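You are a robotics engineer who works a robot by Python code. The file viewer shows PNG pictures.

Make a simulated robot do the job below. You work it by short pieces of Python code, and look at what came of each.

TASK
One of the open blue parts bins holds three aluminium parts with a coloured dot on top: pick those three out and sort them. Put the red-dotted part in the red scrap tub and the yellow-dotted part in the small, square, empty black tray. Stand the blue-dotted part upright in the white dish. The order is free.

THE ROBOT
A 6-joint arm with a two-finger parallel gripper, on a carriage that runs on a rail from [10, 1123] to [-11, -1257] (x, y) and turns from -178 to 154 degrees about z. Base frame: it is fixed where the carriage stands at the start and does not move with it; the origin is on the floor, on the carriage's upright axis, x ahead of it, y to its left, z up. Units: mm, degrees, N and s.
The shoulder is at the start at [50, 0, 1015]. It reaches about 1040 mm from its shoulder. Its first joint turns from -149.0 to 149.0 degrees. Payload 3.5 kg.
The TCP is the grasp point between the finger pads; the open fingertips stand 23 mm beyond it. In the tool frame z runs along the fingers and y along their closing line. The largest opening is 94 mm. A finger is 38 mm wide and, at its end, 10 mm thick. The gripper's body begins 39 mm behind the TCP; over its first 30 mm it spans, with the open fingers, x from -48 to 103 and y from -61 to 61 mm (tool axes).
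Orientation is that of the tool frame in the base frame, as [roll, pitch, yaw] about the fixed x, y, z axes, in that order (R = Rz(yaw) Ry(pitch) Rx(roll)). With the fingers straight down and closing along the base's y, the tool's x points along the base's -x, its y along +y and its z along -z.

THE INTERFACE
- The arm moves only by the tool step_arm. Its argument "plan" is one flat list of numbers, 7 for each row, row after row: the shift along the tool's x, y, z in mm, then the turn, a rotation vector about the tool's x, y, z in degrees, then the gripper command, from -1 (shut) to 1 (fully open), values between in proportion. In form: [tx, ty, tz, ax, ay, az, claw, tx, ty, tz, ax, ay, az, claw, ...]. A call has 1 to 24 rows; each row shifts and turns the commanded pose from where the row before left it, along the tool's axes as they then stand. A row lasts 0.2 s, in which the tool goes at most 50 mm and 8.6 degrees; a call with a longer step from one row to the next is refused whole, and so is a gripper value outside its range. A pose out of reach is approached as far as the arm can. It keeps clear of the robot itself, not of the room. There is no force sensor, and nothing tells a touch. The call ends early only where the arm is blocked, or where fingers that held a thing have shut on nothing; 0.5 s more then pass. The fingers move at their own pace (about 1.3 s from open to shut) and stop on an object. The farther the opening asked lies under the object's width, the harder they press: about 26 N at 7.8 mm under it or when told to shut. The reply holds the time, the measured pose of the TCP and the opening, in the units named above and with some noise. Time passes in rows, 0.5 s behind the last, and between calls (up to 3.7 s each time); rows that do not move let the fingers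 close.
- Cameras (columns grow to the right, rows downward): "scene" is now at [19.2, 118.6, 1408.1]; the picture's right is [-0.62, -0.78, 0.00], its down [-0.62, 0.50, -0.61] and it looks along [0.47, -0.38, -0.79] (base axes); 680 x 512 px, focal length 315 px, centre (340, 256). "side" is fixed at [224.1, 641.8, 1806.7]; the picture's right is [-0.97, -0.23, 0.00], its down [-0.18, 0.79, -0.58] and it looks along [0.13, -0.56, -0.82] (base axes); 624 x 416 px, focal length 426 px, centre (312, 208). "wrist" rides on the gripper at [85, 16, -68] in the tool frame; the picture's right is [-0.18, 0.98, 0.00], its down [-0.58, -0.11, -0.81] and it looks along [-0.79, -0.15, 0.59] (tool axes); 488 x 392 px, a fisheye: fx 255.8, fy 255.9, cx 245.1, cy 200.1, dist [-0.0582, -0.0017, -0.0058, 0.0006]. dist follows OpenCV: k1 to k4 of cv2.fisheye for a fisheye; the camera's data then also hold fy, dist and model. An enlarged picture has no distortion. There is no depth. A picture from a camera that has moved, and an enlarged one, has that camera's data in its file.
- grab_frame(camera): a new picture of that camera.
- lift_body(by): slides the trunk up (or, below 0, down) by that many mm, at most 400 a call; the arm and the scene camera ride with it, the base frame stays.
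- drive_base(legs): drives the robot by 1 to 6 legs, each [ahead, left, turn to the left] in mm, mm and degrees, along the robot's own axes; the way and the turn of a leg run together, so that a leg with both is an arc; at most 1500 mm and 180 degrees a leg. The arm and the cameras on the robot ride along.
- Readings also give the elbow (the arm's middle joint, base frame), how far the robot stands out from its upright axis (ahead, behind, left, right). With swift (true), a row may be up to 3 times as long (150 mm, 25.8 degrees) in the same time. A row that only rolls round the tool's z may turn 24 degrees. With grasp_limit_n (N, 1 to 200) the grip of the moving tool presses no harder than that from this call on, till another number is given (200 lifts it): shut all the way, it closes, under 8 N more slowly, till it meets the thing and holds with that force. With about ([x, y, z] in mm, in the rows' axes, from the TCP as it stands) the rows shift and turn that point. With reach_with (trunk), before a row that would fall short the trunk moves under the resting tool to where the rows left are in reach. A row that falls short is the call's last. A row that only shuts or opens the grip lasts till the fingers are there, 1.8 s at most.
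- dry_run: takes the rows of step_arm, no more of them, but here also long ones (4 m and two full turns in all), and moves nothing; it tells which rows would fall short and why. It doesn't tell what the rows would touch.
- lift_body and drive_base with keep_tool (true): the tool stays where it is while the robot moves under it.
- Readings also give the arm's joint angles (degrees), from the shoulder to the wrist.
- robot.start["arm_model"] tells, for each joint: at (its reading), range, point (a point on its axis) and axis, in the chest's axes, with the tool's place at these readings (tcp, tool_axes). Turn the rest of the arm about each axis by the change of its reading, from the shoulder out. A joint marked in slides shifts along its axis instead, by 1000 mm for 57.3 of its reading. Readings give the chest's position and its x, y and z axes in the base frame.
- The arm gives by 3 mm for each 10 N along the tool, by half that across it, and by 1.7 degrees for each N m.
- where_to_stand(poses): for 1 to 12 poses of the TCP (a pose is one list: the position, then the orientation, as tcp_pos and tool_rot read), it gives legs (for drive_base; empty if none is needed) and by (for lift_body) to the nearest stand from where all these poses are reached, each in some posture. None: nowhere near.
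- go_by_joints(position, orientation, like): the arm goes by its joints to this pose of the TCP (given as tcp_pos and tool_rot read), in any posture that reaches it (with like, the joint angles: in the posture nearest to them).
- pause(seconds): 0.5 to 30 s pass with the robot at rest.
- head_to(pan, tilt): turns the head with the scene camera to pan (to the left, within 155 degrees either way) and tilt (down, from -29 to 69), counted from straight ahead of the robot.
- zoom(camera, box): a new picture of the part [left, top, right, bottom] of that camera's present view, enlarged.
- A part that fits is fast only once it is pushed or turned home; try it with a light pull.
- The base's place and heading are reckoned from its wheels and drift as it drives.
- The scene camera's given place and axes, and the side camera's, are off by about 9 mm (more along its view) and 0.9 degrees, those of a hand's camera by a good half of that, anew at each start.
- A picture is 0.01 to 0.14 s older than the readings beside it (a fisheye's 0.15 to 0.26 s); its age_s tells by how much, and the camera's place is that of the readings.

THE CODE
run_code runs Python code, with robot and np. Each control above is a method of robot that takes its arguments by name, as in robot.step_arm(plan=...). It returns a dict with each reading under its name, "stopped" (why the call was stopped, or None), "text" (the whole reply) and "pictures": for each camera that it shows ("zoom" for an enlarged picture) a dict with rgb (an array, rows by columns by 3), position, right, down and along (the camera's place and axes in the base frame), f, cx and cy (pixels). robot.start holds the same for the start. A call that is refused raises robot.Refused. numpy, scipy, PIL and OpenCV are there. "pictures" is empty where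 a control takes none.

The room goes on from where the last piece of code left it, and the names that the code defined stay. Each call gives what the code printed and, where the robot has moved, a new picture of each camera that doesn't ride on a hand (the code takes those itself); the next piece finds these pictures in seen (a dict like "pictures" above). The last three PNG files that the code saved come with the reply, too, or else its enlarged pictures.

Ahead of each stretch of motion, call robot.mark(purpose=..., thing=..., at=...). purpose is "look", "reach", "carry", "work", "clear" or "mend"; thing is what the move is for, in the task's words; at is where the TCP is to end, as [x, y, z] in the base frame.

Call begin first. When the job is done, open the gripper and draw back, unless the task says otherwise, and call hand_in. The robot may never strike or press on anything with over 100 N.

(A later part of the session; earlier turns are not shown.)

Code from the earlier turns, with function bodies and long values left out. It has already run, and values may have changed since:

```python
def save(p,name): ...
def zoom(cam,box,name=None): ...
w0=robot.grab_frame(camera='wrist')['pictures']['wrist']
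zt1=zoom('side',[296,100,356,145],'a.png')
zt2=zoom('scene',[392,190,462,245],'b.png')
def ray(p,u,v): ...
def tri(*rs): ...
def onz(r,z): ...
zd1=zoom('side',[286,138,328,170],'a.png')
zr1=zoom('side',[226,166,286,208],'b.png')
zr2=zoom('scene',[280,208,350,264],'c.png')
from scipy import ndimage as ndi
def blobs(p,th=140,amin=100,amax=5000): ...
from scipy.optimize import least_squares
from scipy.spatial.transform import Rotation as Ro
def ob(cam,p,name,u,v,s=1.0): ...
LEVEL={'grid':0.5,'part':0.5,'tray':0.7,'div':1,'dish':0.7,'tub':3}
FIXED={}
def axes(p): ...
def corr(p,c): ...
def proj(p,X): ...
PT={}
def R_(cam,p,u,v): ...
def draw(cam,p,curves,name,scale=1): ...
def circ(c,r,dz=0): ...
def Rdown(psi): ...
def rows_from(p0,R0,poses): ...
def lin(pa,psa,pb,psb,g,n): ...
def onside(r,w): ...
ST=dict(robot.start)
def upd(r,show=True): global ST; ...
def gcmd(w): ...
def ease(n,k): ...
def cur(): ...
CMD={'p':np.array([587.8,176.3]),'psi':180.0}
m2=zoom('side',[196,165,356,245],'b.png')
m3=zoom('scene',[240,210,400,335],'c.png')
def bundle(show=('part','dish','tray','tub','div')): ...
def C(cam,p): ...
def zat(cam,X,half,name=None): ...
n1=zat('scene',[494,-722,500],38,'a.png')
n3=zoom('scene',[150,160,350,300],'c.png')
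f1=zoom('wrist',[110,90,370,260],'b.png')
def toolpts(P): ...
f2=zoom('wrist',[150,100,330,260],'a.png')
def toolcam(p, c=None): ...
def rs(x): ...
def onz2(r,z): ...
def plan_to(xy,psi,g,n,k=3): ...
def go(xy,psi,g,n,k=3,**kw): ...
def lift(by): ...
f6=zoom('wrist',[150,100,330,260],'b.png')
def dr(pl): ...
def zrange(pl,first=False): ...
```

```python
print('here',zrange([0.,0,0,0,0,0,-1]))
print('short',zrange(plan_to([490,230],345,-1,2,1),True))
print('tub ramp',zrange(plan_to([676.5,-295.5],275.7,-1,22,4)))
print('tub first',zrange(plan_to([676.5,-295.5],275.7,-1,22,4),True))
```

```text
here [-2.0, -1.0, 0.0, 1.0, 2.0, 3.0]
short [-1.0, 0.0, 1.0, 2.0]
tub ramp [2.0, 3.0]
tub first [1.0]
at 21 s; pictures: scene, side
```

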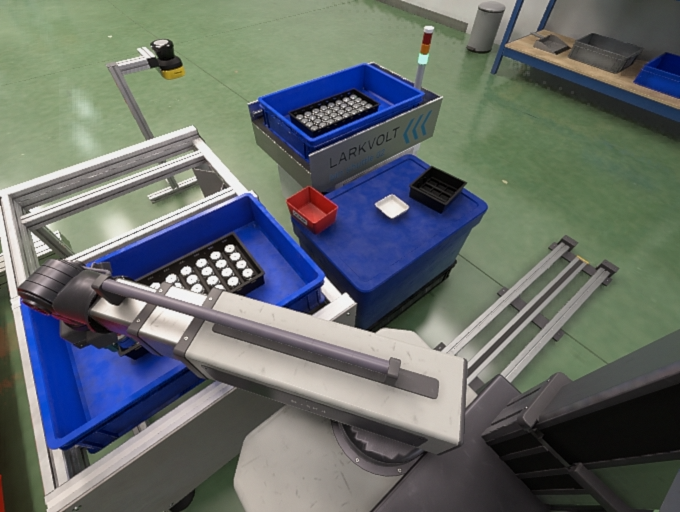

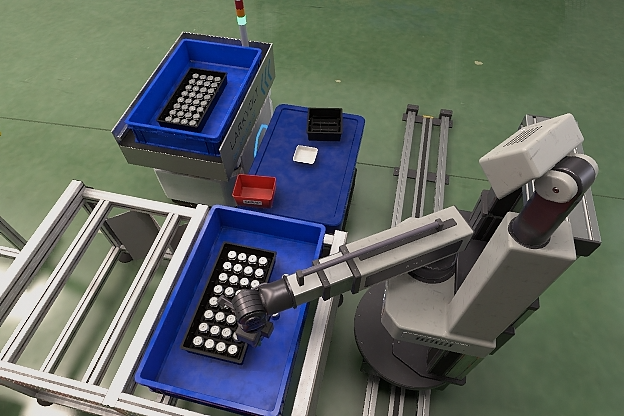

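```python
def go(xy,psi,g,n,k=3,trims=((0,0),(.5,0),(-.5,0),(0,1),(0,-1),(1,0),(-1,0)),**kw):
    for a,b in trims:
        pl=np.array(plan_to(xy,psi,g,n,k)).reshape(-1,7);pl[0,2]+=a;pl[:,2]+=b/n
        d=dr(pl.ravel().tolist())
        if 'every row' in d: break
    assert 'every row' in d,d
    print('trim',a,b)
    r=upd(robot.step_arm(plan=pl.ravel().tolist(),**kw))
    CMD.update(p=np.array(xy,float),psi=psi,R=None)
    assert not r['stopped'],r['stopped']
    return r
CMD['p']=np.array([468.2,290.0])
robot.mark(purpose='carry',thing='red-dotted part',at=[676,-295,508])
go([676.5,-295.5],275.7,-1,22,4,trims=((.7,.7),(1,0),(0,2)))
w4=robot.grab_frame(camera='wrist')['pictures']['wrist'];save(w4,'a.png')
q1=zat('wrist',[676,-295,520],100,'b.png')
for n in PT:
    if n.startswith(('tub')): print(n,proj(C('wrist',q1),PT[n]).round(1))
q2=zat('scene',[676,-295,600],75,'c.png')
```

```text
trim 0.7 0.7
{'t': 25.0, 'tcp_pos': [687.8, -189.1, 690.5], 'tool_rot': [-179.7, -0.1, -73.5], 'gripper_width': 30.0, 'joint angles': [16.7, 0.0, 7.6, 7.6, 0.0, -89.7, -123.2], 'chest position': [-0.1, -0.5, 861.1], 'stopped': None}
tub_a [-128.6 -592.8]
tub_b [ 688.6 -602.8]
tub_d [ 36.2 218.8]
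tub_c [413.9 221.4]
at 25 s; pictures: scene, side, a.png, b.png, c.png
```

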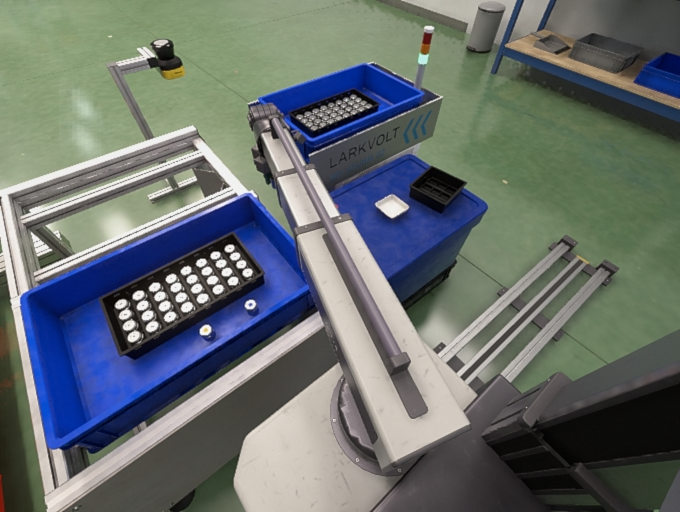

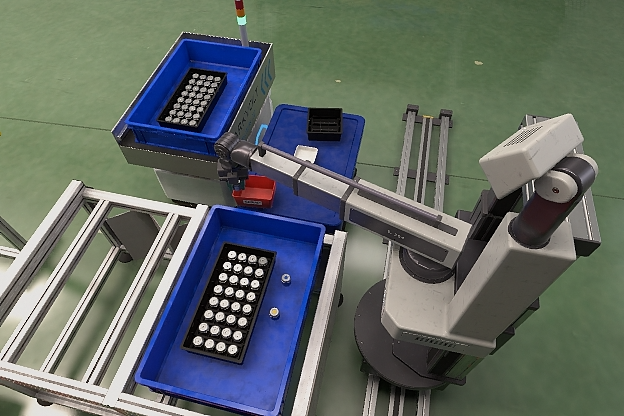

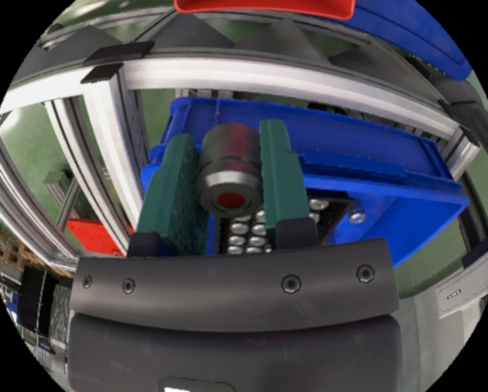

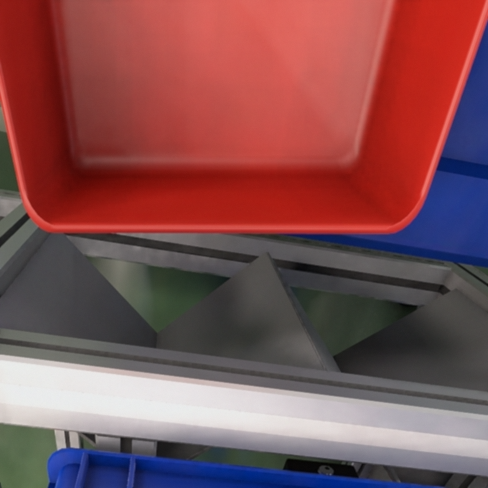

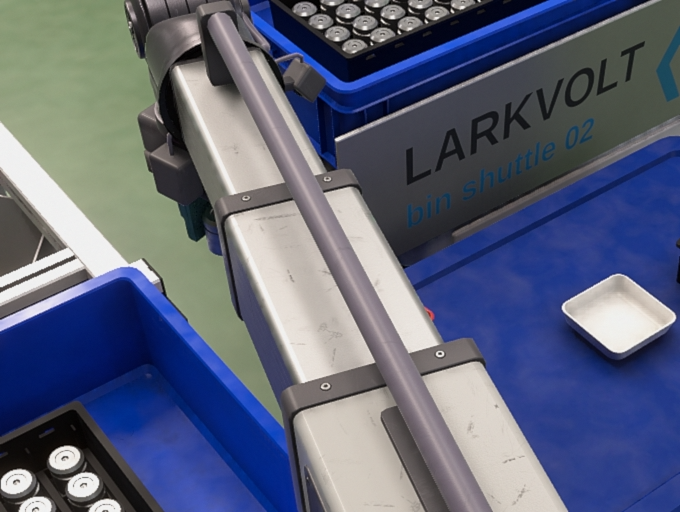

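```python
print(ST['text']); print([k for k in ST])
print('here',zrange([0.,0,0,0,0,0,-1]))
sh=np.array([50,0.]);a=np.array([468.2,290])-sh;b=np.array([676.5,-295.5])-sh
for i,s in enumerate(ease(22,4)):
    r_=np.linalg.norm(a)*(1-s)+np.linalg.norm(b)*s;t=np.arctan2(a[1],a[0])*(1-s)+np.arctan2(b[1],b[0])*s
    if i>13: print(i+1,(sh+r_*np.array([np.cos(t),np.sin(t)])).round(1),round(-10-74.3*s,1))
```

```text
t: 25.0
tcp_pos: [687.8, -189.1, 690.5]
tool_rot: [-179.7, -0.1, -73.5]
gripper_width: 30.0
joint angles: [16.7, 0.0, 7.6, 7.6, 0.0, -89.7, -123.2]
elbow: [591.6, -163.4, 863.0]
out of reach, approached as far as the arm can: row 18 (row 18: the arm can't take that pose from this posture; short by 10.0 mm and 1.0 degrees)
joints allow a turn about the tool's z of: [290.0, -50.0]
trunk travel left (down, up): [-387.0, 583.0]
robot x, y, heading: [1.9, 0.2, 0.0]
stands out: [741.0, 218.0, 1334.0, 1468.0]
chest position: [-0.1, -0.5, 861.1]
chest axes: [[1.0, 0.0001, 0.0], [-0.0001, 1.0, 0.0], [0.0, 0.0, 1.0]]
head pan, tilt: [-38.7, 52.6]
['stopped', 'text', 't', 'tcp_pos', 'tool_rot', 'gripper_width', 'joint angles', 'elbow', 'out of reach, approached as far as the arm can', "joints allow a turn about the tool's z of", 'trunk travel left (down, up)', 'robot x, y, heading', 'stands out', 'chest position', 'chest axes', 'head pan, tilt', 'pictures']
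here [-2.0, -1.0, 0.0, 1.0, 2.0, 3.0]
15 [683.4 -87.7] -62.8
16 [ 687.1 -124.3] -66.7
17 [ 688.7 -161.6] -70.6
18 [ 688.1 -199.4] -74.5
19 [ 685.2 -237.7] -78.4
20 [ 681.5 -266.5] -81.4
21 [ 678.3 -285.8] -83.3
22 [ 676.5 -295.5] -84.3
at 25 s; pictures: scene, side
```

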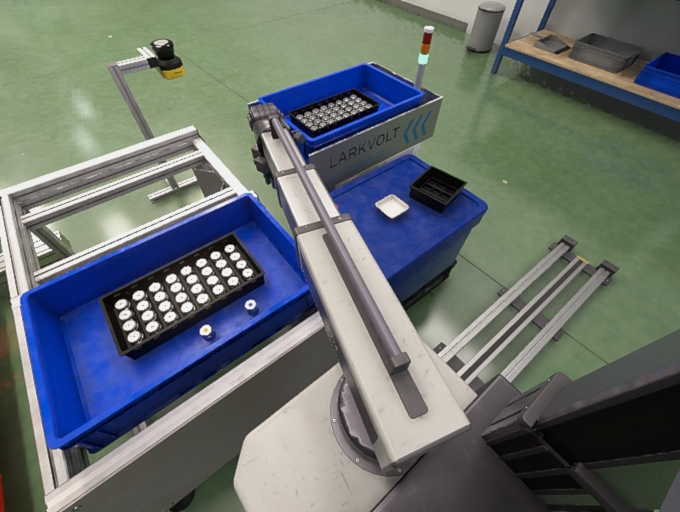

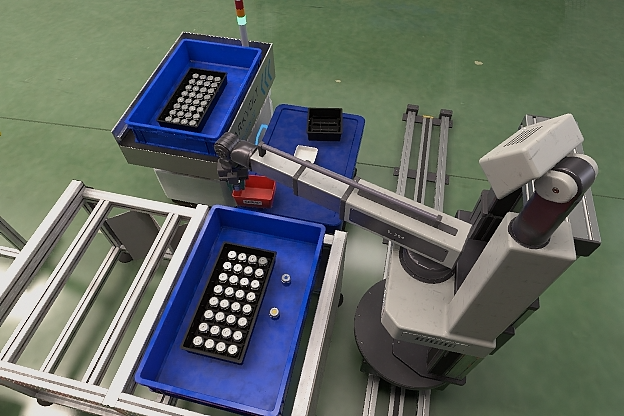

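```python
ob('wrist',q1,'tub_d',36,224,4);ob('wrist',q1,'tub_c',411,224,4)
def like_for(xy,psi):
    d=np.array(xy,float)-[50,0];az=np.degrees(np.arctan2(d[1],d[0]));e=(np.linalg.norm(d)-400)/2*57.3/1000
    j7=(180+az-psi+180)%360-180
    return [float(x) for x in(-az,0,e,e,0,-90,j7)]
def goj(xy,psi):
    z=ST['chest position'][2]-172.0
    r=upd(robot.go_by_joints(position=[float(xy[0]),float(xy[1]),float(z)],orientation=[180,0,float((psi+180)%360-180)],like=like_for(xy,psi)))
    CMD.update(p=np.array(xy,float),psi=psi,R=None)
    assert not r['stopped'],r['stopped']
    return r
print(like_for([676.5,-295.5],275.7))
robot.mark(purpose='carry',thing='red-dotted part',at=[676,-295,508])
goj([676.5,-295.0],275.7)
print(ST['text'])
w4=robot.grab_frame(camera='wrist')['pictures']['wrist'];save(w4,'a.png')
q3=zat('wrist',[676,-295,520],100,'b.png')
for n in PT:
    if n.startswith(('tub')): print(n,proj(C('wrist',q3),PT[n]).round(1),proj(C('wrist',w4),PT[n]).round(1))
```

```text
[25.251751890348874, 0.0, 8.385631862106331, 8.385631862106331, 0.0, -90.0, -120.95175189034887]
{'t': 26.1, 'tcp_pos': [677.0, -294.9, 690.2], 'tool_rot': [-180.0, 0.0, -84.3], 'gripper_width': 30.0, 'joint angles': [25.2, 0.0, 8.4, 8.4, -0.1, -89.9, -120.8], 'chest position': [-0.1, -0.5, 861.1], 'stopped': None}
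t: 26.1
tcp_pos: [677.0, -294.9, 690.2]
tool_rot: [-180.0, 0.0, -84.3]
gripper_width: 30.0
joint angles: [25.2, 0.0, 8.4, 8.4, -0.1, -89.9, -120.8]
elbow: [586.1, -246.7, 862.9]
trunk travel left (down, up): [-387.0, 583.0]
robot x, y, heading: [1.9, 0.2, 0.0]
stands out: [727.0, 219.0, 1334.0, 1468.0]
chest position: [-0.1, -0.5, 861.1]
chest axes: [[1.0, 0.0001, 0.0], [-0.0001, 1.0, 0.0], [0.0, 0.0, 1.0]]
head pan, tilt: [-38.7, 52.6]
tub_a [ 47.4 166.1] [147.7  30.7]
tub_b [416.   67.8] [314.5  -0.5]
tub_d [148.3 383.6] [182.6 115.6]
tub_c [395.6 341.6] [322.7  95.6]
at 26 s; pictures: scene, side, a.png, b.png
```

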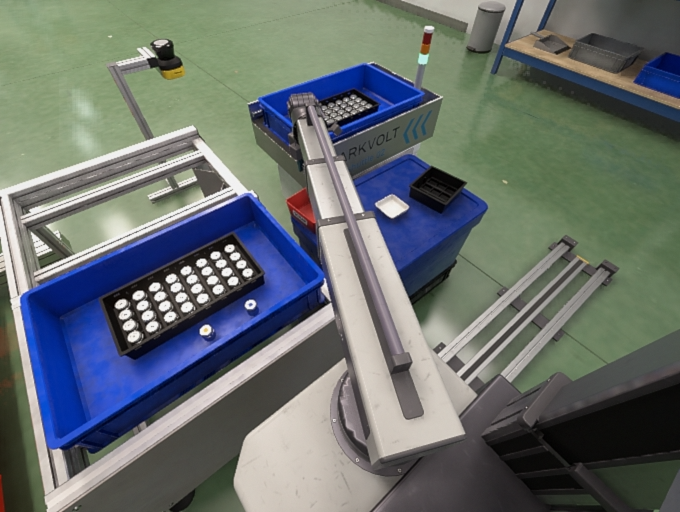

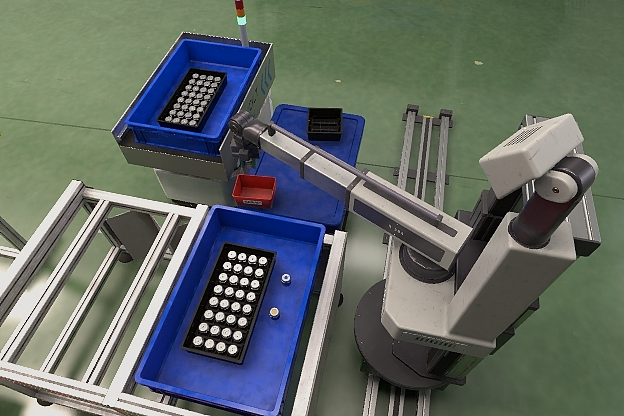

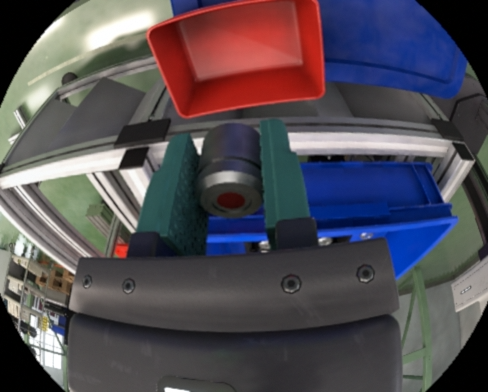

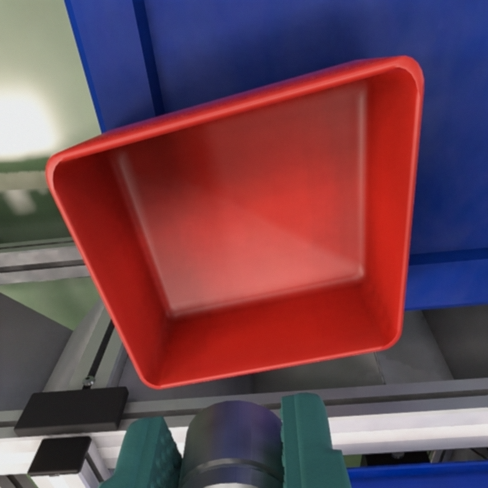

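```python
for n,uv in [('tub_a',(49,162)),('tub_b',(417,62)),('tub_d',(149,385)),('tub_c',(396,344))]: ob('wrist',q3,n,*uv,3)
for n,uv in [('tfl_a',(119,152)),('tfl_d',(170,315)),('tfl_c',(363,275))]: ob('wrist',q3,n,*uv,2.5)
ob('wrist',q1,'tfl_d',79,164,3);ob('wrist',q1,'tfl_c',354,163,3);ob('side',zr1,'tfl_a',183,209,4);ob('scene',zr2,'tfl_a',317,210,4)
LEVEL['tfl']=2
# finger corners as known points (tool frame), from the start pose
s0=robot.start['pictures']['wrist'];R0=Rdown(180);pT=np.array(s0['position'])-R0.apply([85,16,-68])
for i,(p,w,L,Rr,sg) in enumerate([(w0,94.1,(130.3,146.5),(333,112.5),1.5),(f1,59.7,(117.5,196.5),(340,160),2.5),(f2,29.9,(120,135),(298,104),4)]):
    q=dict(p)
    for k in('position','right','down','along'): q[k]=s0[k]
    for sgn,uv in((-1,L),(1,Rr)):
        FIXED[f'fin{i}{sgn}']=pT+R0.apply([18.5,sgn*(w/2+0.9),22.7]); ob('wrist',q,f'fin{i}{sgn}',*uv,sg*1.5)
bundle(('part','dish','tray','tub','tfl'))
def held(p,pts,r=12.5):
    q=toolcam(p)
    s=least_squares(lambda x:[np.linalg.norm(onz2(ray(q,*uv),x[2])[:2]-x[:2])-r for uv in pts],[0,0,0]);return s.x,np.round(s.fun,2)
h,e=held(f6,[(150,302),(302,304),(226,259),(226,346),(168,274),(285,276),(172,333),(282,333)]);print(h,e)
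q=toolcam(f6)
for H in (30,32,34,36):
    uv=proj(q,circ([h[0],h[1],h[2]+H],15));print(H,uv[uv[:,1].argmin()])
print('bin rim',tri(R_('side',m2,70,209),R_('scene',m3,87,69),R_('scene',n3,313,46)))
```

```text
side [ 0.3  -0.29  0.53 -2.68 -2.11  3.09] [0.13 0.13 0.14 3.42 3.54 2.68]
scene [  0.22   0.25  -0.44   4.33  -0.22 -11.39] [0.12 0.12 0.12 2.14 2.15 1.65]
wrist [-0.01 -0.13 -0.05  4.67 -0.8   3.55] [0.16 0.14 0.13 0.76 0.78 1.05]
dish_a [ 577.6 -581.4  490.6] [2.2 2.9 3. ]
dish_b [ 494.3 -581.8  490.6] [2.1 2.9 3. ]
dish_c [ 493.6 -499.   490.6] [2.  2.6 3. ]
dish_d [ 577.9 -499.6  490.5] [2.1 2.6 3. ]
part_blue [460.4  49.7 542.8] [0.6 0.7 1.3]
part_red [467.  290.2 542.4] [0.7 0.6 1.3]
part_yel [466.2 170.2 542.4] [0.6 0.6 1.3]
tfl_a [ 741.6 -330.   474.2] [1.5 1.2 2.5]
tfl_c [ 608.6 -260.   474. ] [1.5 1.2 3.2]
tfl_d [ 735.1 -246.8  474.4] [1.5 1.3 3.3]
tray_a [ 582.3 -790.8  521.1] [2.4 3.6 3.2]
tray_b [ 432.4 -818.1  521.2] [2.2 3.7 3.2]
tray_c [ 403.2 -661.6  521.2] [2.  3.2 3.2]
tray_d [ 553.5 -634.1  521.1] [2.2 3.  3.2]
tub_a [ 753.9 -340.2  535.9] [1.4 1.1 2. ]
tub_b [ 610.  -354.9  537.9] [1.1 1.  1.8]
tub_c [ 598.2 -250.7  538.1] [1.1 1.  1.7]
tub_d [ 742.4 -236.2  537.4] [1.2 1.  1.8]
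rms 0.2916257078684752 max 1.5580016799793306
[ 0.89081086 -0.77355481 -5.03583133] [ 0.12  0.15 -0.14 -0.25 -0.19  0.14  0.25 -0.1 ]
30 [230.57399104 119.24477237]
32 [230.90478892 112.17689762]
34 [231.22852541 105.25989772]
36 [231.54542421  98.4889927 ]
bin rim (array([ 758.9, -125.9,  620.7]), [0.1, 0.6, 0.7])
at 26 s; pictures: none, as the robot has not moved
```

```python
r1=zoom('side',[305,205,375,260],'a.png')
print(tri(R_('scene',n3,668,406),R_('scene',m3,440,445)))
save(n3,'b.png')
```

```text
(array([ 339.4, -168.1,  537.1]), [0.1, 0.1])
at 26 s; pictures: a.png, b.png
```

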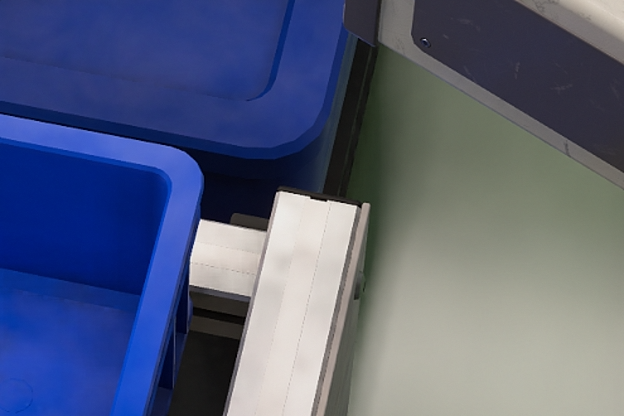

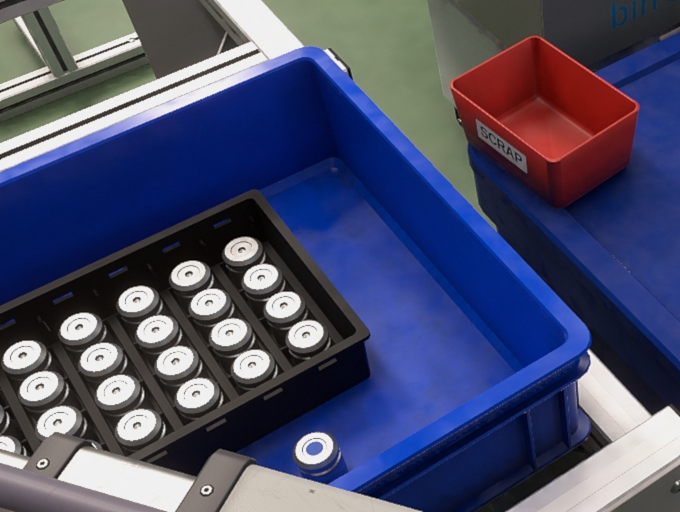

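```python
robot.mark(purpose='carry',thing='red-dotted part',at=[676.5,-295,503.5])
lift(675.5-861.1)
w5=robot.grab_frame(camera='wrist')['pictures']['wrist'];save(w5,'a.png')
r2=zoom('side',[215,140,375,250],'b.png')
```

```text
{'t': 28.5, 'tcp_pos': [676.7, -295.5, 504.0], 'tool_rot': [-180.0, -0.1, -84.3], 'gripper_width': 30.0, 'joint angles': [25.2, 0.0, 8.4, 8.4, -0.1, -89.9, -120.8], 'chest position': [-0.4, -0.1, 676.3], 'stopped': None}
at 28 s; pictures: scene, side, a.png, b.png
```

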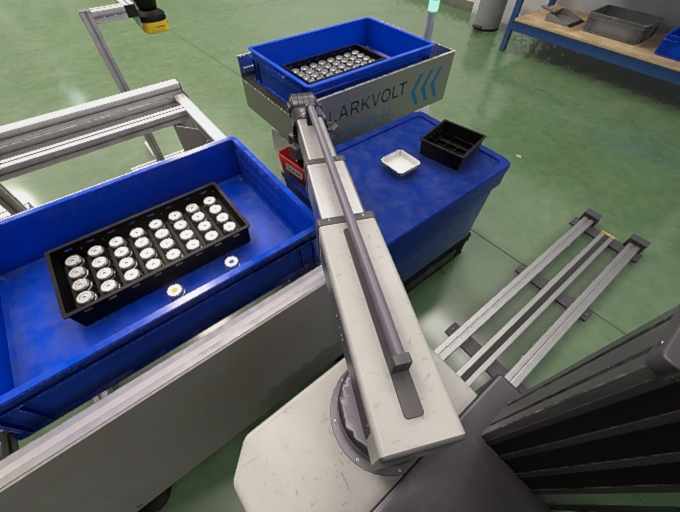

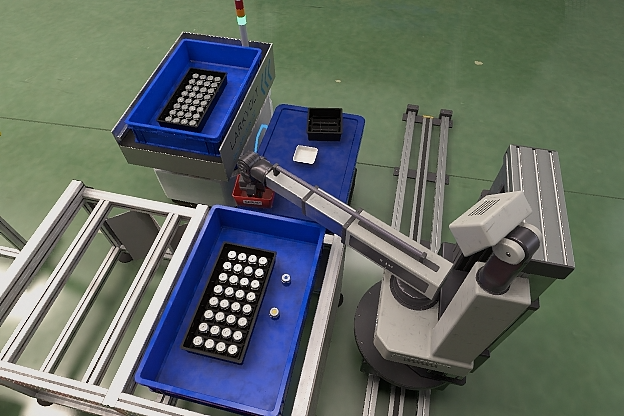

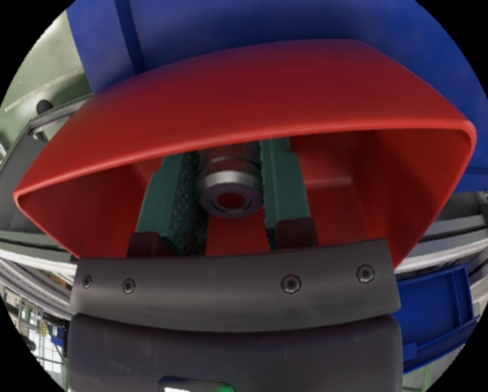

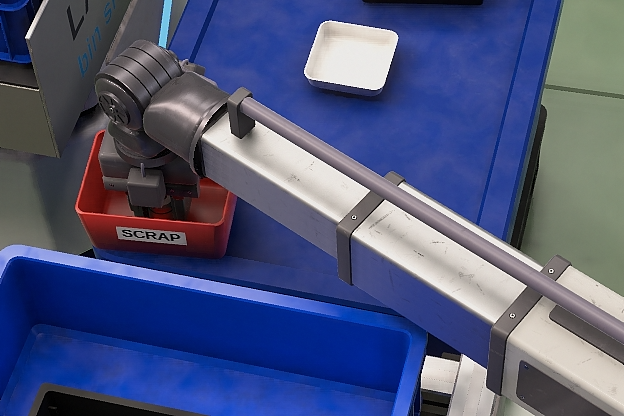

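```python
s1=zat('scene',[494,-722,500],40)
s2=zat('scene',[536,-540,482],28)
robot.mark(purpose='clear',thing='red-dotted part',at=[676.5,-295,685])
upd(robot.step_arm(plan=[0,0,0,0,0,0,gcmd(56)]))
f7=zoom('wrist',[150,100,330,260],'a.png')
lift(181)
q4=zat('wrist',[676,-295,500],70,'b.png')
save(s2,'c.png')
for n in PT:
    if n.startswith(('dish')): print(n,proj(C('scene',s2),PT[n]).round(1))
```

```text
{'t': 29.4, 'tcp_pos': [676.7, -295.5, 504.2], 'tool_rot': [-180.0, -0.1, -84.3], 'gripper_width': 55.9, 'joint angles': [25.2, 0.0, 8.4, 8.4, -0.1, -89.9, -120.8], 'chest position': [-0.1, -0.2, 676.8], 'stopped': None}
{'t': 31.8, 'tcp_pos': [676.2, -295.6, 685.4], 'tool_rot': [-180.0, -0.1, -84.3], 'gripper_width': 55.9, 'joint angles': [25.2, 0.0, 8.4, 8.4, -0.1, -89.9, -120.8], 'chest position': [-1.0, -0.3, 857.5], 'stopped': None}
dish_a [342.7 133. ]
dish_b [521.  247.9]
dish_c [347.1 344.8]
dish_d [170.3 219.8]
at 32 s; pictures: scene, side, a.png, b.png, c.png
```

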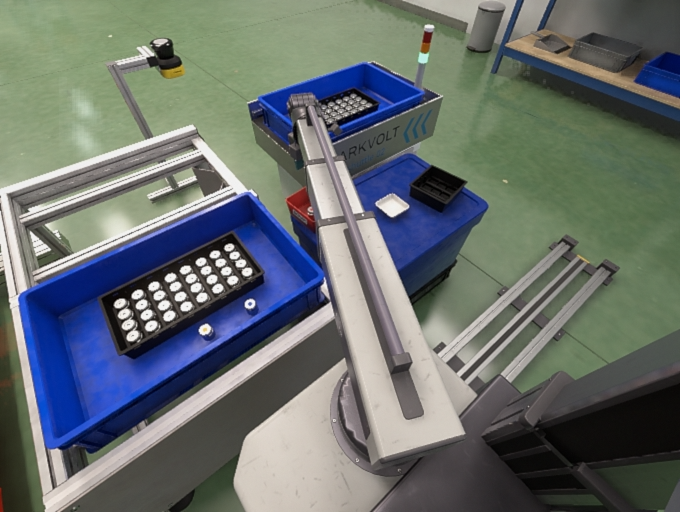

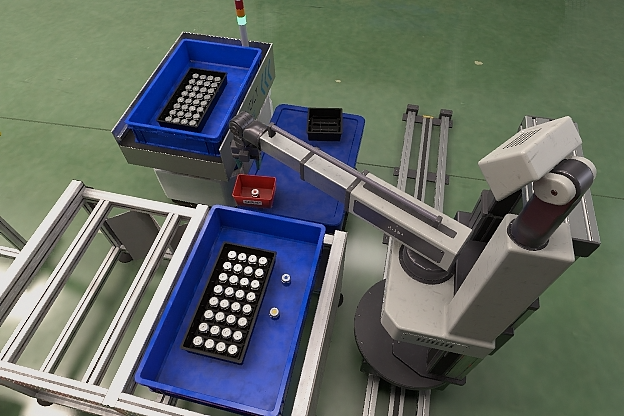

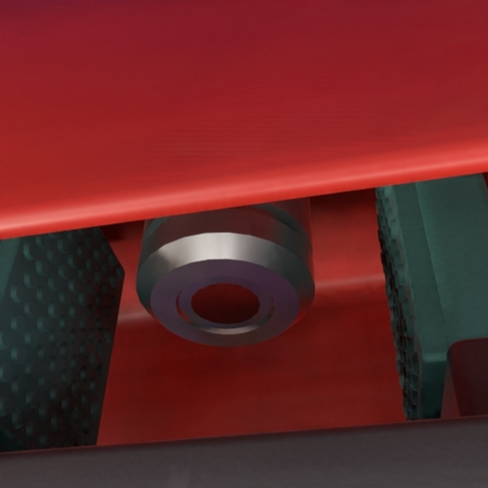

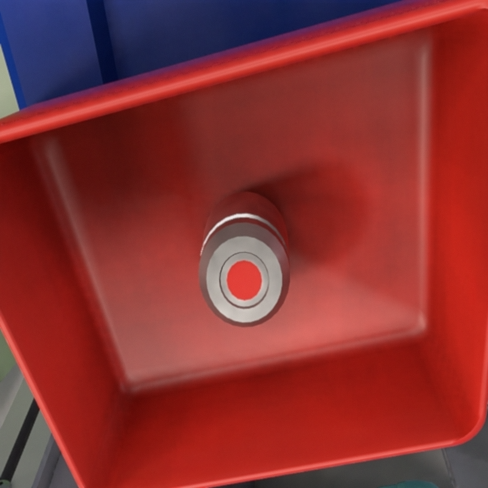

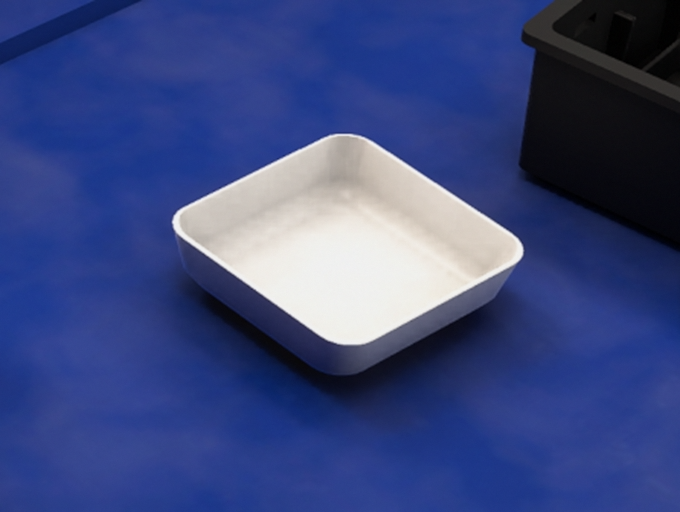

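```python
ob('wrist',f7,'intub',225,304,3);ob('wrist',q4,'intub',244.3,280,1)
for n,uv in [('dish_a',(346,133.5)),('dish_b',(523,249)),('dish_c',(349,345)),('dish_d',(172.5,220))]: ob('scene',s2,n,*uv,4)
robot.mark(purpose='reach',thing='blue-dotted part',at=[460.4,49.7,540])
goj([460.4,49.7],345)
u1=zat('wrist',PT['part_blue'],40)
c=PT['part_blue'];draw('wrist',u1,[circ(c,12.5,1),circ(c,15,-32)],'a.png')
u2=zat('side',[676,-295,508],14,'b.png');u3=zat('scene',[676,-295,508],16,'c.png')
def dot(p,col):
    im=np.asarray(p['rgb']).astype(int);r,g,b=im[...,0],im[...,1],im[...,2]
    m={'red':(r>120)&(r>1.8*g),'yel':(r>110)&(g>90)&(b<0.62*g),'blue':(b>90)&(b>1.7*r)}[col]
    l,n=ndi.label(ndi.binary_opening(m,iterations=2));out=[]
    for i in range(1,n+1):
        ys,xs=np.nonzero(l==i)
        if 150<len(xs)<12000: out.append((float(round(xs.mean()+.5,1)),float(round(ys.mean()+.5,1)),len(xs)))
    return out
print(dot(u1,'blue'),dot(u2,'red'),dot(u3,'red'),proj(C('wrist',u1),c))
```

```text
{'t': 33.6, 'tcp_pos': [459.5, 49.2, 685.2], 'tool_rot': [180.0, 0.1, -14.8], 'gripper_width': 55.9, 'joint angles': [-6.9, 0.0, 0.4, 0.4, 0.0, -90.2, -158.3], 'chest position': [0.1, 0.0, 856.8], 'stopped': None}
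[(237.7, 299.1, 3274)] [(307.7, 213.3, 1199)] [(336.0, 258.9, 1607), (336.4, 328.8, 207), (342.5, 410.4, 379)] [247.57579794 281.53574061]
at 34 s; pictures: scene, side, a.png, b.png, c.png
```

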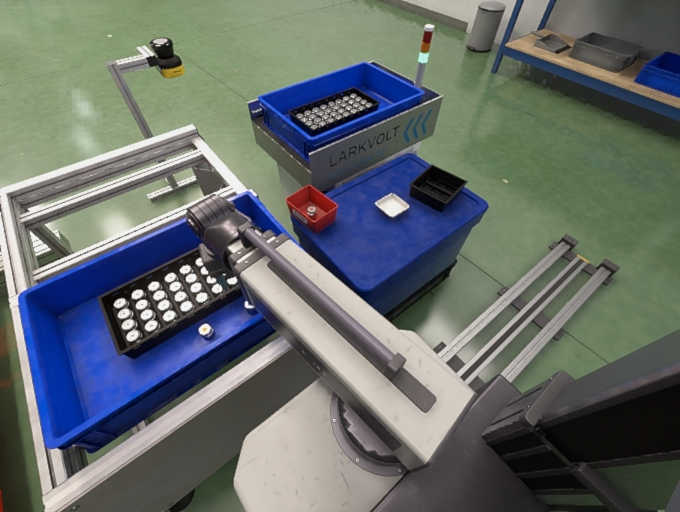

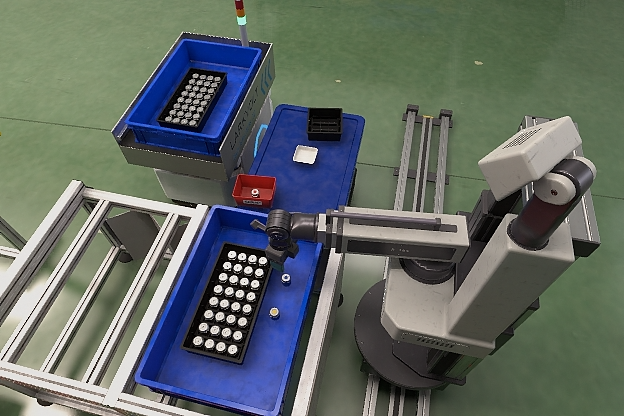

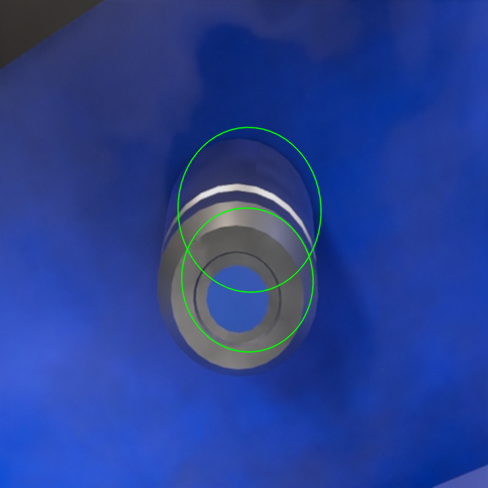

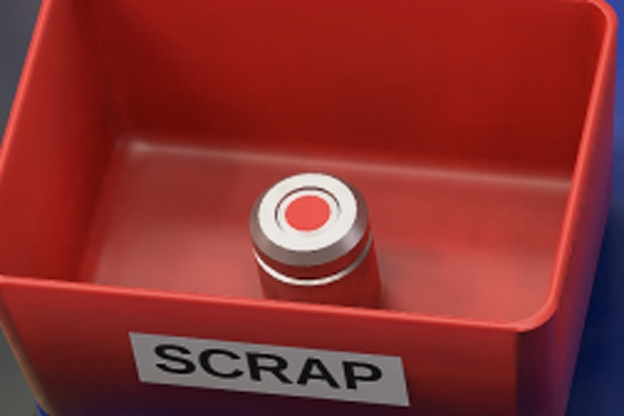

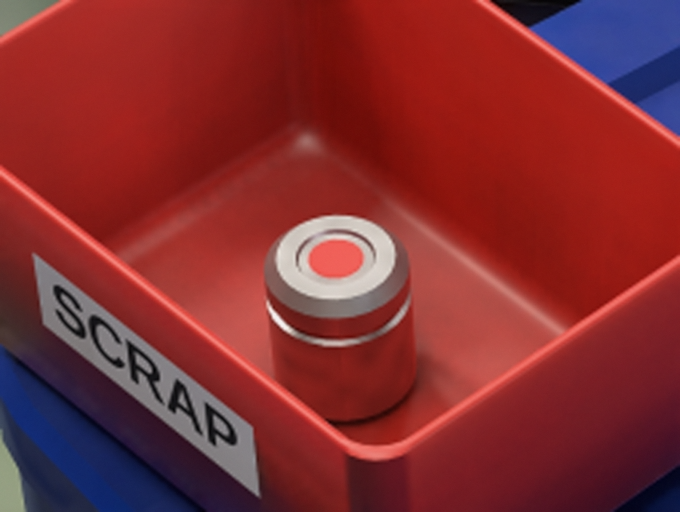

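```python
ob('side',u2,'intub',307.7,213.3,1.5);ob('scene',u3,'intub',336,258.9,1.5)
print(onz(R_('wrist',u1,237.7,299.1),542.5))
robot.mark(purpose='reach',thing='blue-dotted part',at=[460,50,539.5])
lift(711.6-857.1)
f8=zoom('wrist',[150,100,330,260],'a.png')
upd(robot.step_arm(plan=[0,0,0,0,0,0,-1]*3))
assert 27<ST['gripper_width']<33
robot.mark(purpose='carry',thing='blue-dotted part',at=[536,-540,502])
lift(148)
f9=zoom('wrist',[150,100,330,260],'b.png')
```

```text
[458.4  52.9 542.5]
{'t': 35.8, 'tcp_pos': [460.6, 49.7, 538.7], 'tool_rot': [-179.9, 0.2, -14.9], 'gripper_width': 55.9, 'joint angles': [-6.9, 0.0, 0.4, 0.4, 0.1, -90.3, -158.2], 'chest position': [0.3, -0.5, 711.1], 'stopped': None}
{'t': 37.2, 'tcp_pos': [460.5, 49.7, 538.7], 'tool_rot': [-179.9, 0.1, -14.9], 'gripper_width': 29.7, 'joint angles': [-6.9, 0.0, 0.4, 0.4, 0.1, -90.2, -158.2], 'chest position': [0.3, -0.5, 711.1], 'stopped': None}
{'t': 39.4, 'tcp_pos': [460.0, 49.5, 687.7], 'tool_rot': [-179.9, 0.2, -14.9], 'gripper_width': 29.7, 'joint angles': [-6.9, 0.0, 0.4, 0.4, 0.1, -90.3, -158.2], 'chest position': [1.2, -0.6, 859.9], 'stopped': None}
at 39 s; pictures: scene, side, a.png, b.png
```

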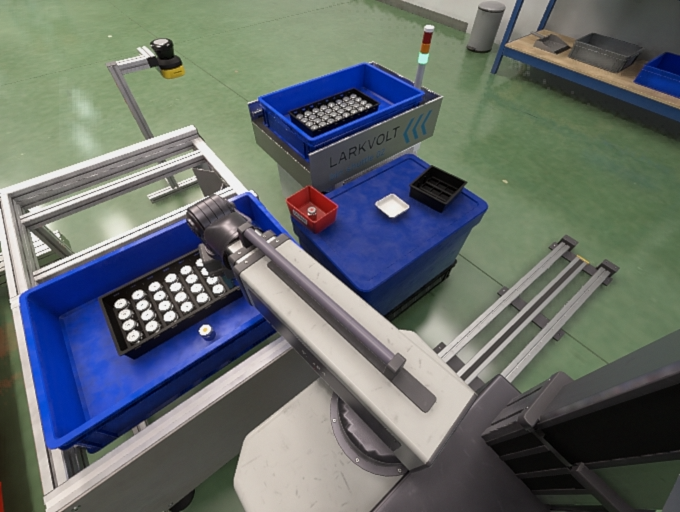

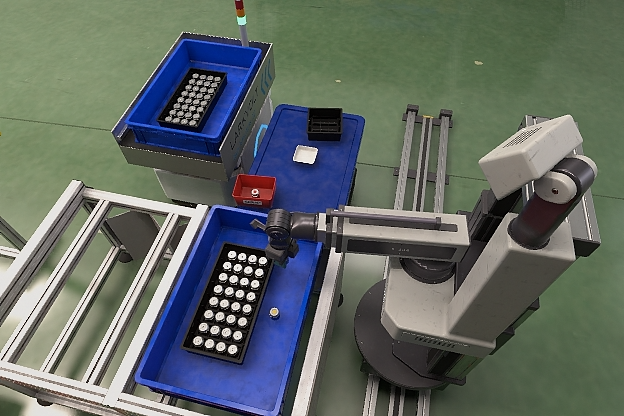

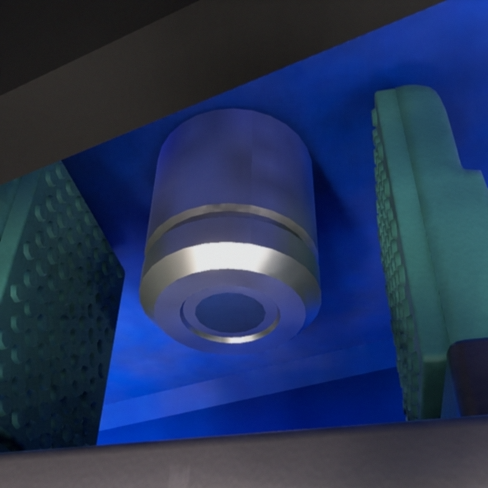

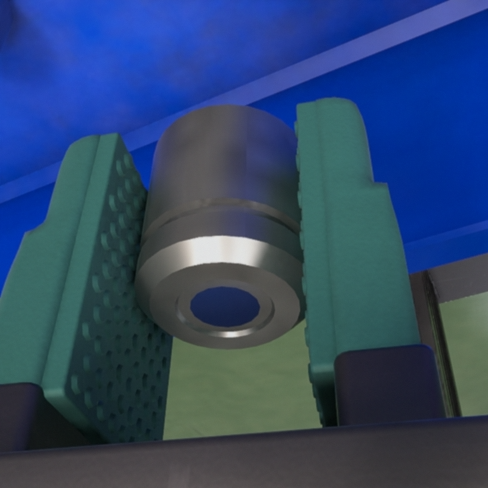

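```python
robot.mark(purpose='carry',thing='blue-dotted part',at=[536,-540,501])
goj([535.8,-540.4],270)
w6=robot.grab_frame(camera='wrist')['pictures']['wrist'];save(w6,'a.png')
v1=zat('wrist',[536,-540,480],70,'b.png')
f10=zoom('wrist',[150,100,330,260],'c.png')
for n in PT:
    if n.startswith(('dish')): print(n,proj(C('wrist',v1),PT[n]).round(1))
```

```text
{'t': 42.0, 'tcp_pos': [536.6, -541.1, 686.0], 'tool_rot': [-179.8, -0.1, -89.9], 'gripper_width': 29.7, 'joint angles': [48.1, 0.0, 9.3, 9.3, 0.2, -89.7, -138.2], 'chest position': [1.2, -0.6, 859.8], 'stopped': None}
dish_a [ 91.3 132.8]
dish_b [357.7  61.7]
dish_c [371.  352.6]
dish_d [167.7 389.3]
at 42 s; pictures: scene, side, a.png, b.png, c.png
```

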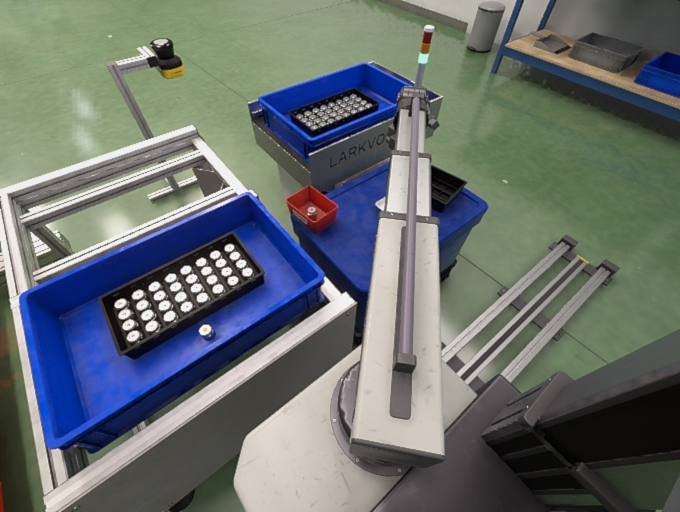

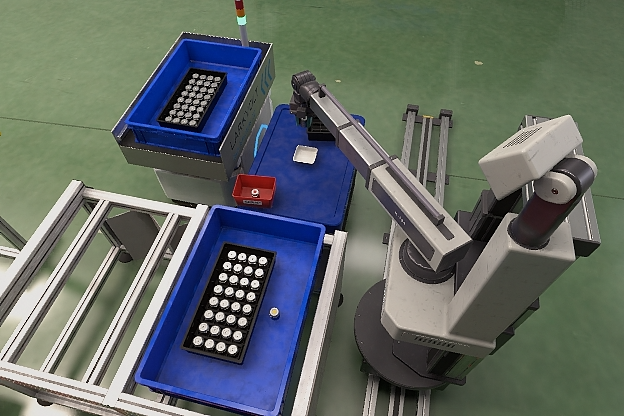

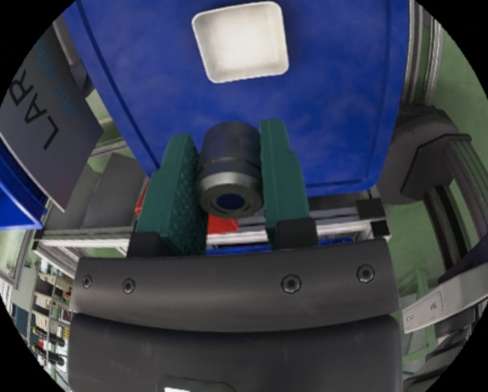

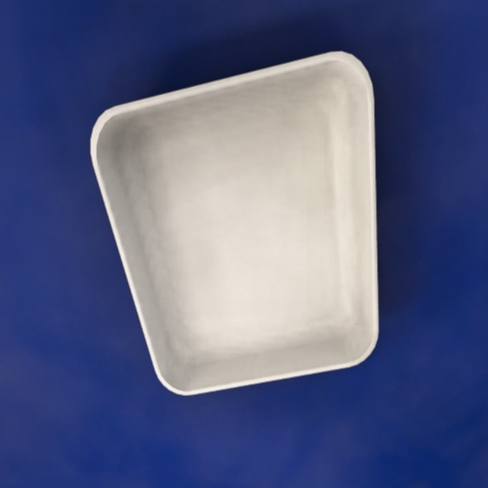

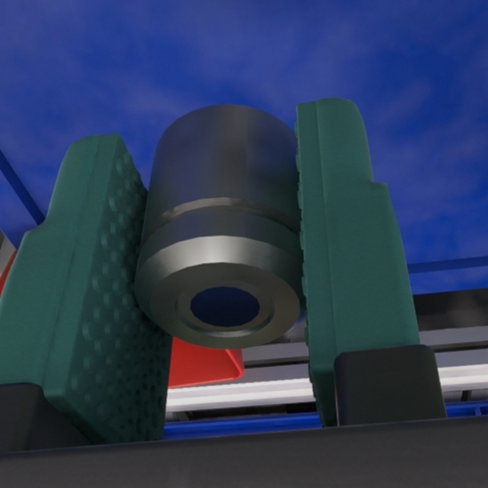

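```python
for n,L in [('tb_d',[('side',zt1,151,378),('scene',zt2,109,328),('scene',n1,142,316),('scene',s2,520,170)]),('tb_c',[('side',zt1,443,383),('scene',zt2,377,481),('scene',n1,375,431)])]:
    for cam,p,u,v in L: ob(cam,p,n,u,v,4)
LEVEL['tb']=1
bundle(('intub','dish','tray','tb','div','part'))
def rsq(c,h,r,z,ang=0,hy=None):
    hy=h if hy is None else hy;P=[]
    for k,(sx,sy) in enumerate([(1,1),(-1,1),(-1,-1),(1,-1)]):
        for t in np.linspace(k*np.pi/2,(k+1)*np.pi/2,8): P.append([sx*(h-r)+r*np.cos(t),sy*(hy-r)+r*np.sin(t),0])
    P.append(P[0]);return Ro.from_euler('z',ang,degrees=True).apply(P)+[c[0],c[1],z]
dc=np.mean([PT['dish_'+k] for k in 'abcd'],0);print(dc)
cv=[rsq(dc,45.3,12,dc[2]),rsq(dc,41,11,468)]
draw('scene',s2,cv,'a.png',1.5);draw('side',zd1,cv,'b.png',1.5);draw('wrist',v1,cv,'c.png',1.5)
```

```text
side [ 0.3  -0.3   0.47 -2.93 -2.09  3.76] [0.13 0.12 0.13 3.29 3.44 2.63]
scene [  0.2    0.23  -0.49   4.02  -0.68 -10.86] [0.11 0.11 0.11 1.97 1.99 1.57]
wrist [ 0.04 -0.1  -0.07  4.6  -0.74  3.68] [0.15 0.13 0.11 0.73 0.77 1.05]
dish_a [ 578.3 -581.3  490.2] [1.8 2.4 2.6]
dish_b [ 495.  -581.7  490.2] [1.7 2.4 2.6]
dish_c [ 494.4 -498.9  490.3] [1.6 2.2 2.6]
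dish_d [ 578.6 -499.4  490.2] [1.8 2.2 2.6]
div_a [ 558.3 -776.4  484.4] [1.8 3.  2.9]
div_b [ 523.  -781.9  484.4] [1.8 3.  2.9]
div_c [ 487.4 -788.5  484.3] [1.7 3.  2.9]
div_d [ 450.9 -796.6  484.2] [1.7 3.1 2.9]
div_e [ 516.4 -749.   484.4] [1.7 2.9 2.9]
div_f [ 480.4 -755.9  484.2] [1.7 2.9 2.9]
div_g [ 515.3 -740.   484.3] [1.7 2.9 2.9]
div_h [ 479.3 -746.9  484.3] [1.7 2.9 2.9]
div_i [ 508.9 -707.1  484.3] [1.7 2.8 2.9]
div_j [ 472.1 -713.3  484.1] [1.7 2.8 2.9]
intub [ 677.2 -293.1  507.3] [0.7 0.8 1.2]
part_blue [460.6  49.8 542.9] [0.6 0.7 1.3]
part_red [466.9 290.2 542.4] [0.7 0.6 1.2]
part_yel [466.3 170.3 542.5] [0.6 0.6 1.2]
tb_c [ 413.1 -669.   466.4] [2.1 3.9 4. ]
tb_d [ 547.  -643.   466.3] [2.5 3.9 3.9]
tray_a [ 583.2 -790.4  520.9] [2.1 3.3 3. ]
tray_b [ 433.4 -817.9  521. ] [1.9 3.5 3. ]
tray_c [ 404.  -661.4  521. ] [1.7 2.9 3. ]
tray_d [ 554.2 -633.8  520.9] [1.9 2.8 3. ]
rms 0.29090991254925536 max 1.5347508021488518
[ 536.58660716 -540.31954136  490.21937405]
at 42 s; pictures: a.png, b.png, c.png
```

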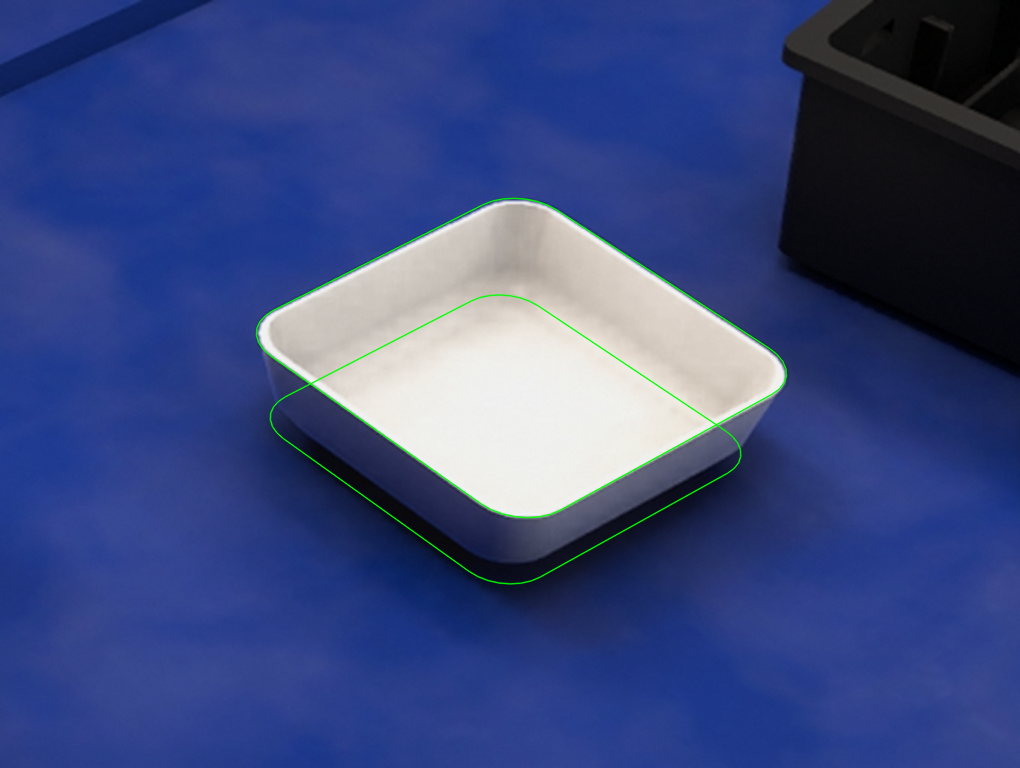

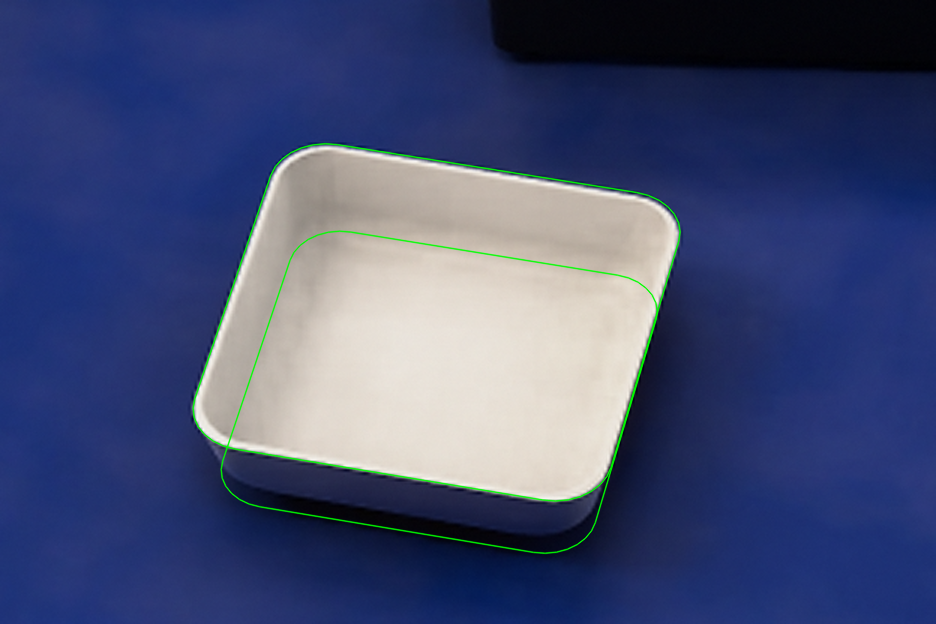

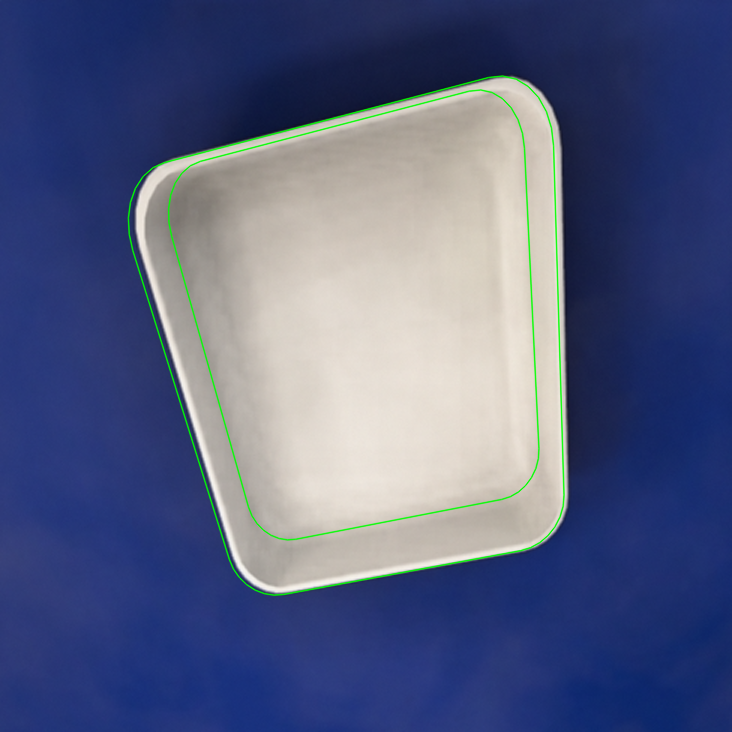

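```python
robot.mark(purpose='carry',thing='blue-dotted part',at=[536,-540.5,498.5])
lift(670.5-859.6)
w7=robot.grab_frame(camera='wrist')['pictures']['wrist']
f11=zoom('wrist',[150,100,330,260],'b.png')
v2=zoom('wrist',[90,60,390,280])
draw('wrist',v2,[rsq(dc,45.3,12,dc[2])],'a.png',2)
v3=zat('scene',[536,-540,490],28,'c.png')
```

```text
{'t': 44.6, 'tcp_pos': [536.1, -539.7, 499.8], 'tool_rot': [-179.8, -0.2, -89.7], 'gripper_width': 29.9, 'joint angles': [48.1, 0.0, 9.3, 9.3, 0.1, -89.8, -138.3], 'chest position': [-1.2, 0.4, 671.1], 'stopped': None}
at 45 s; pictures: scene, side, b.png, a.png, c.png
```

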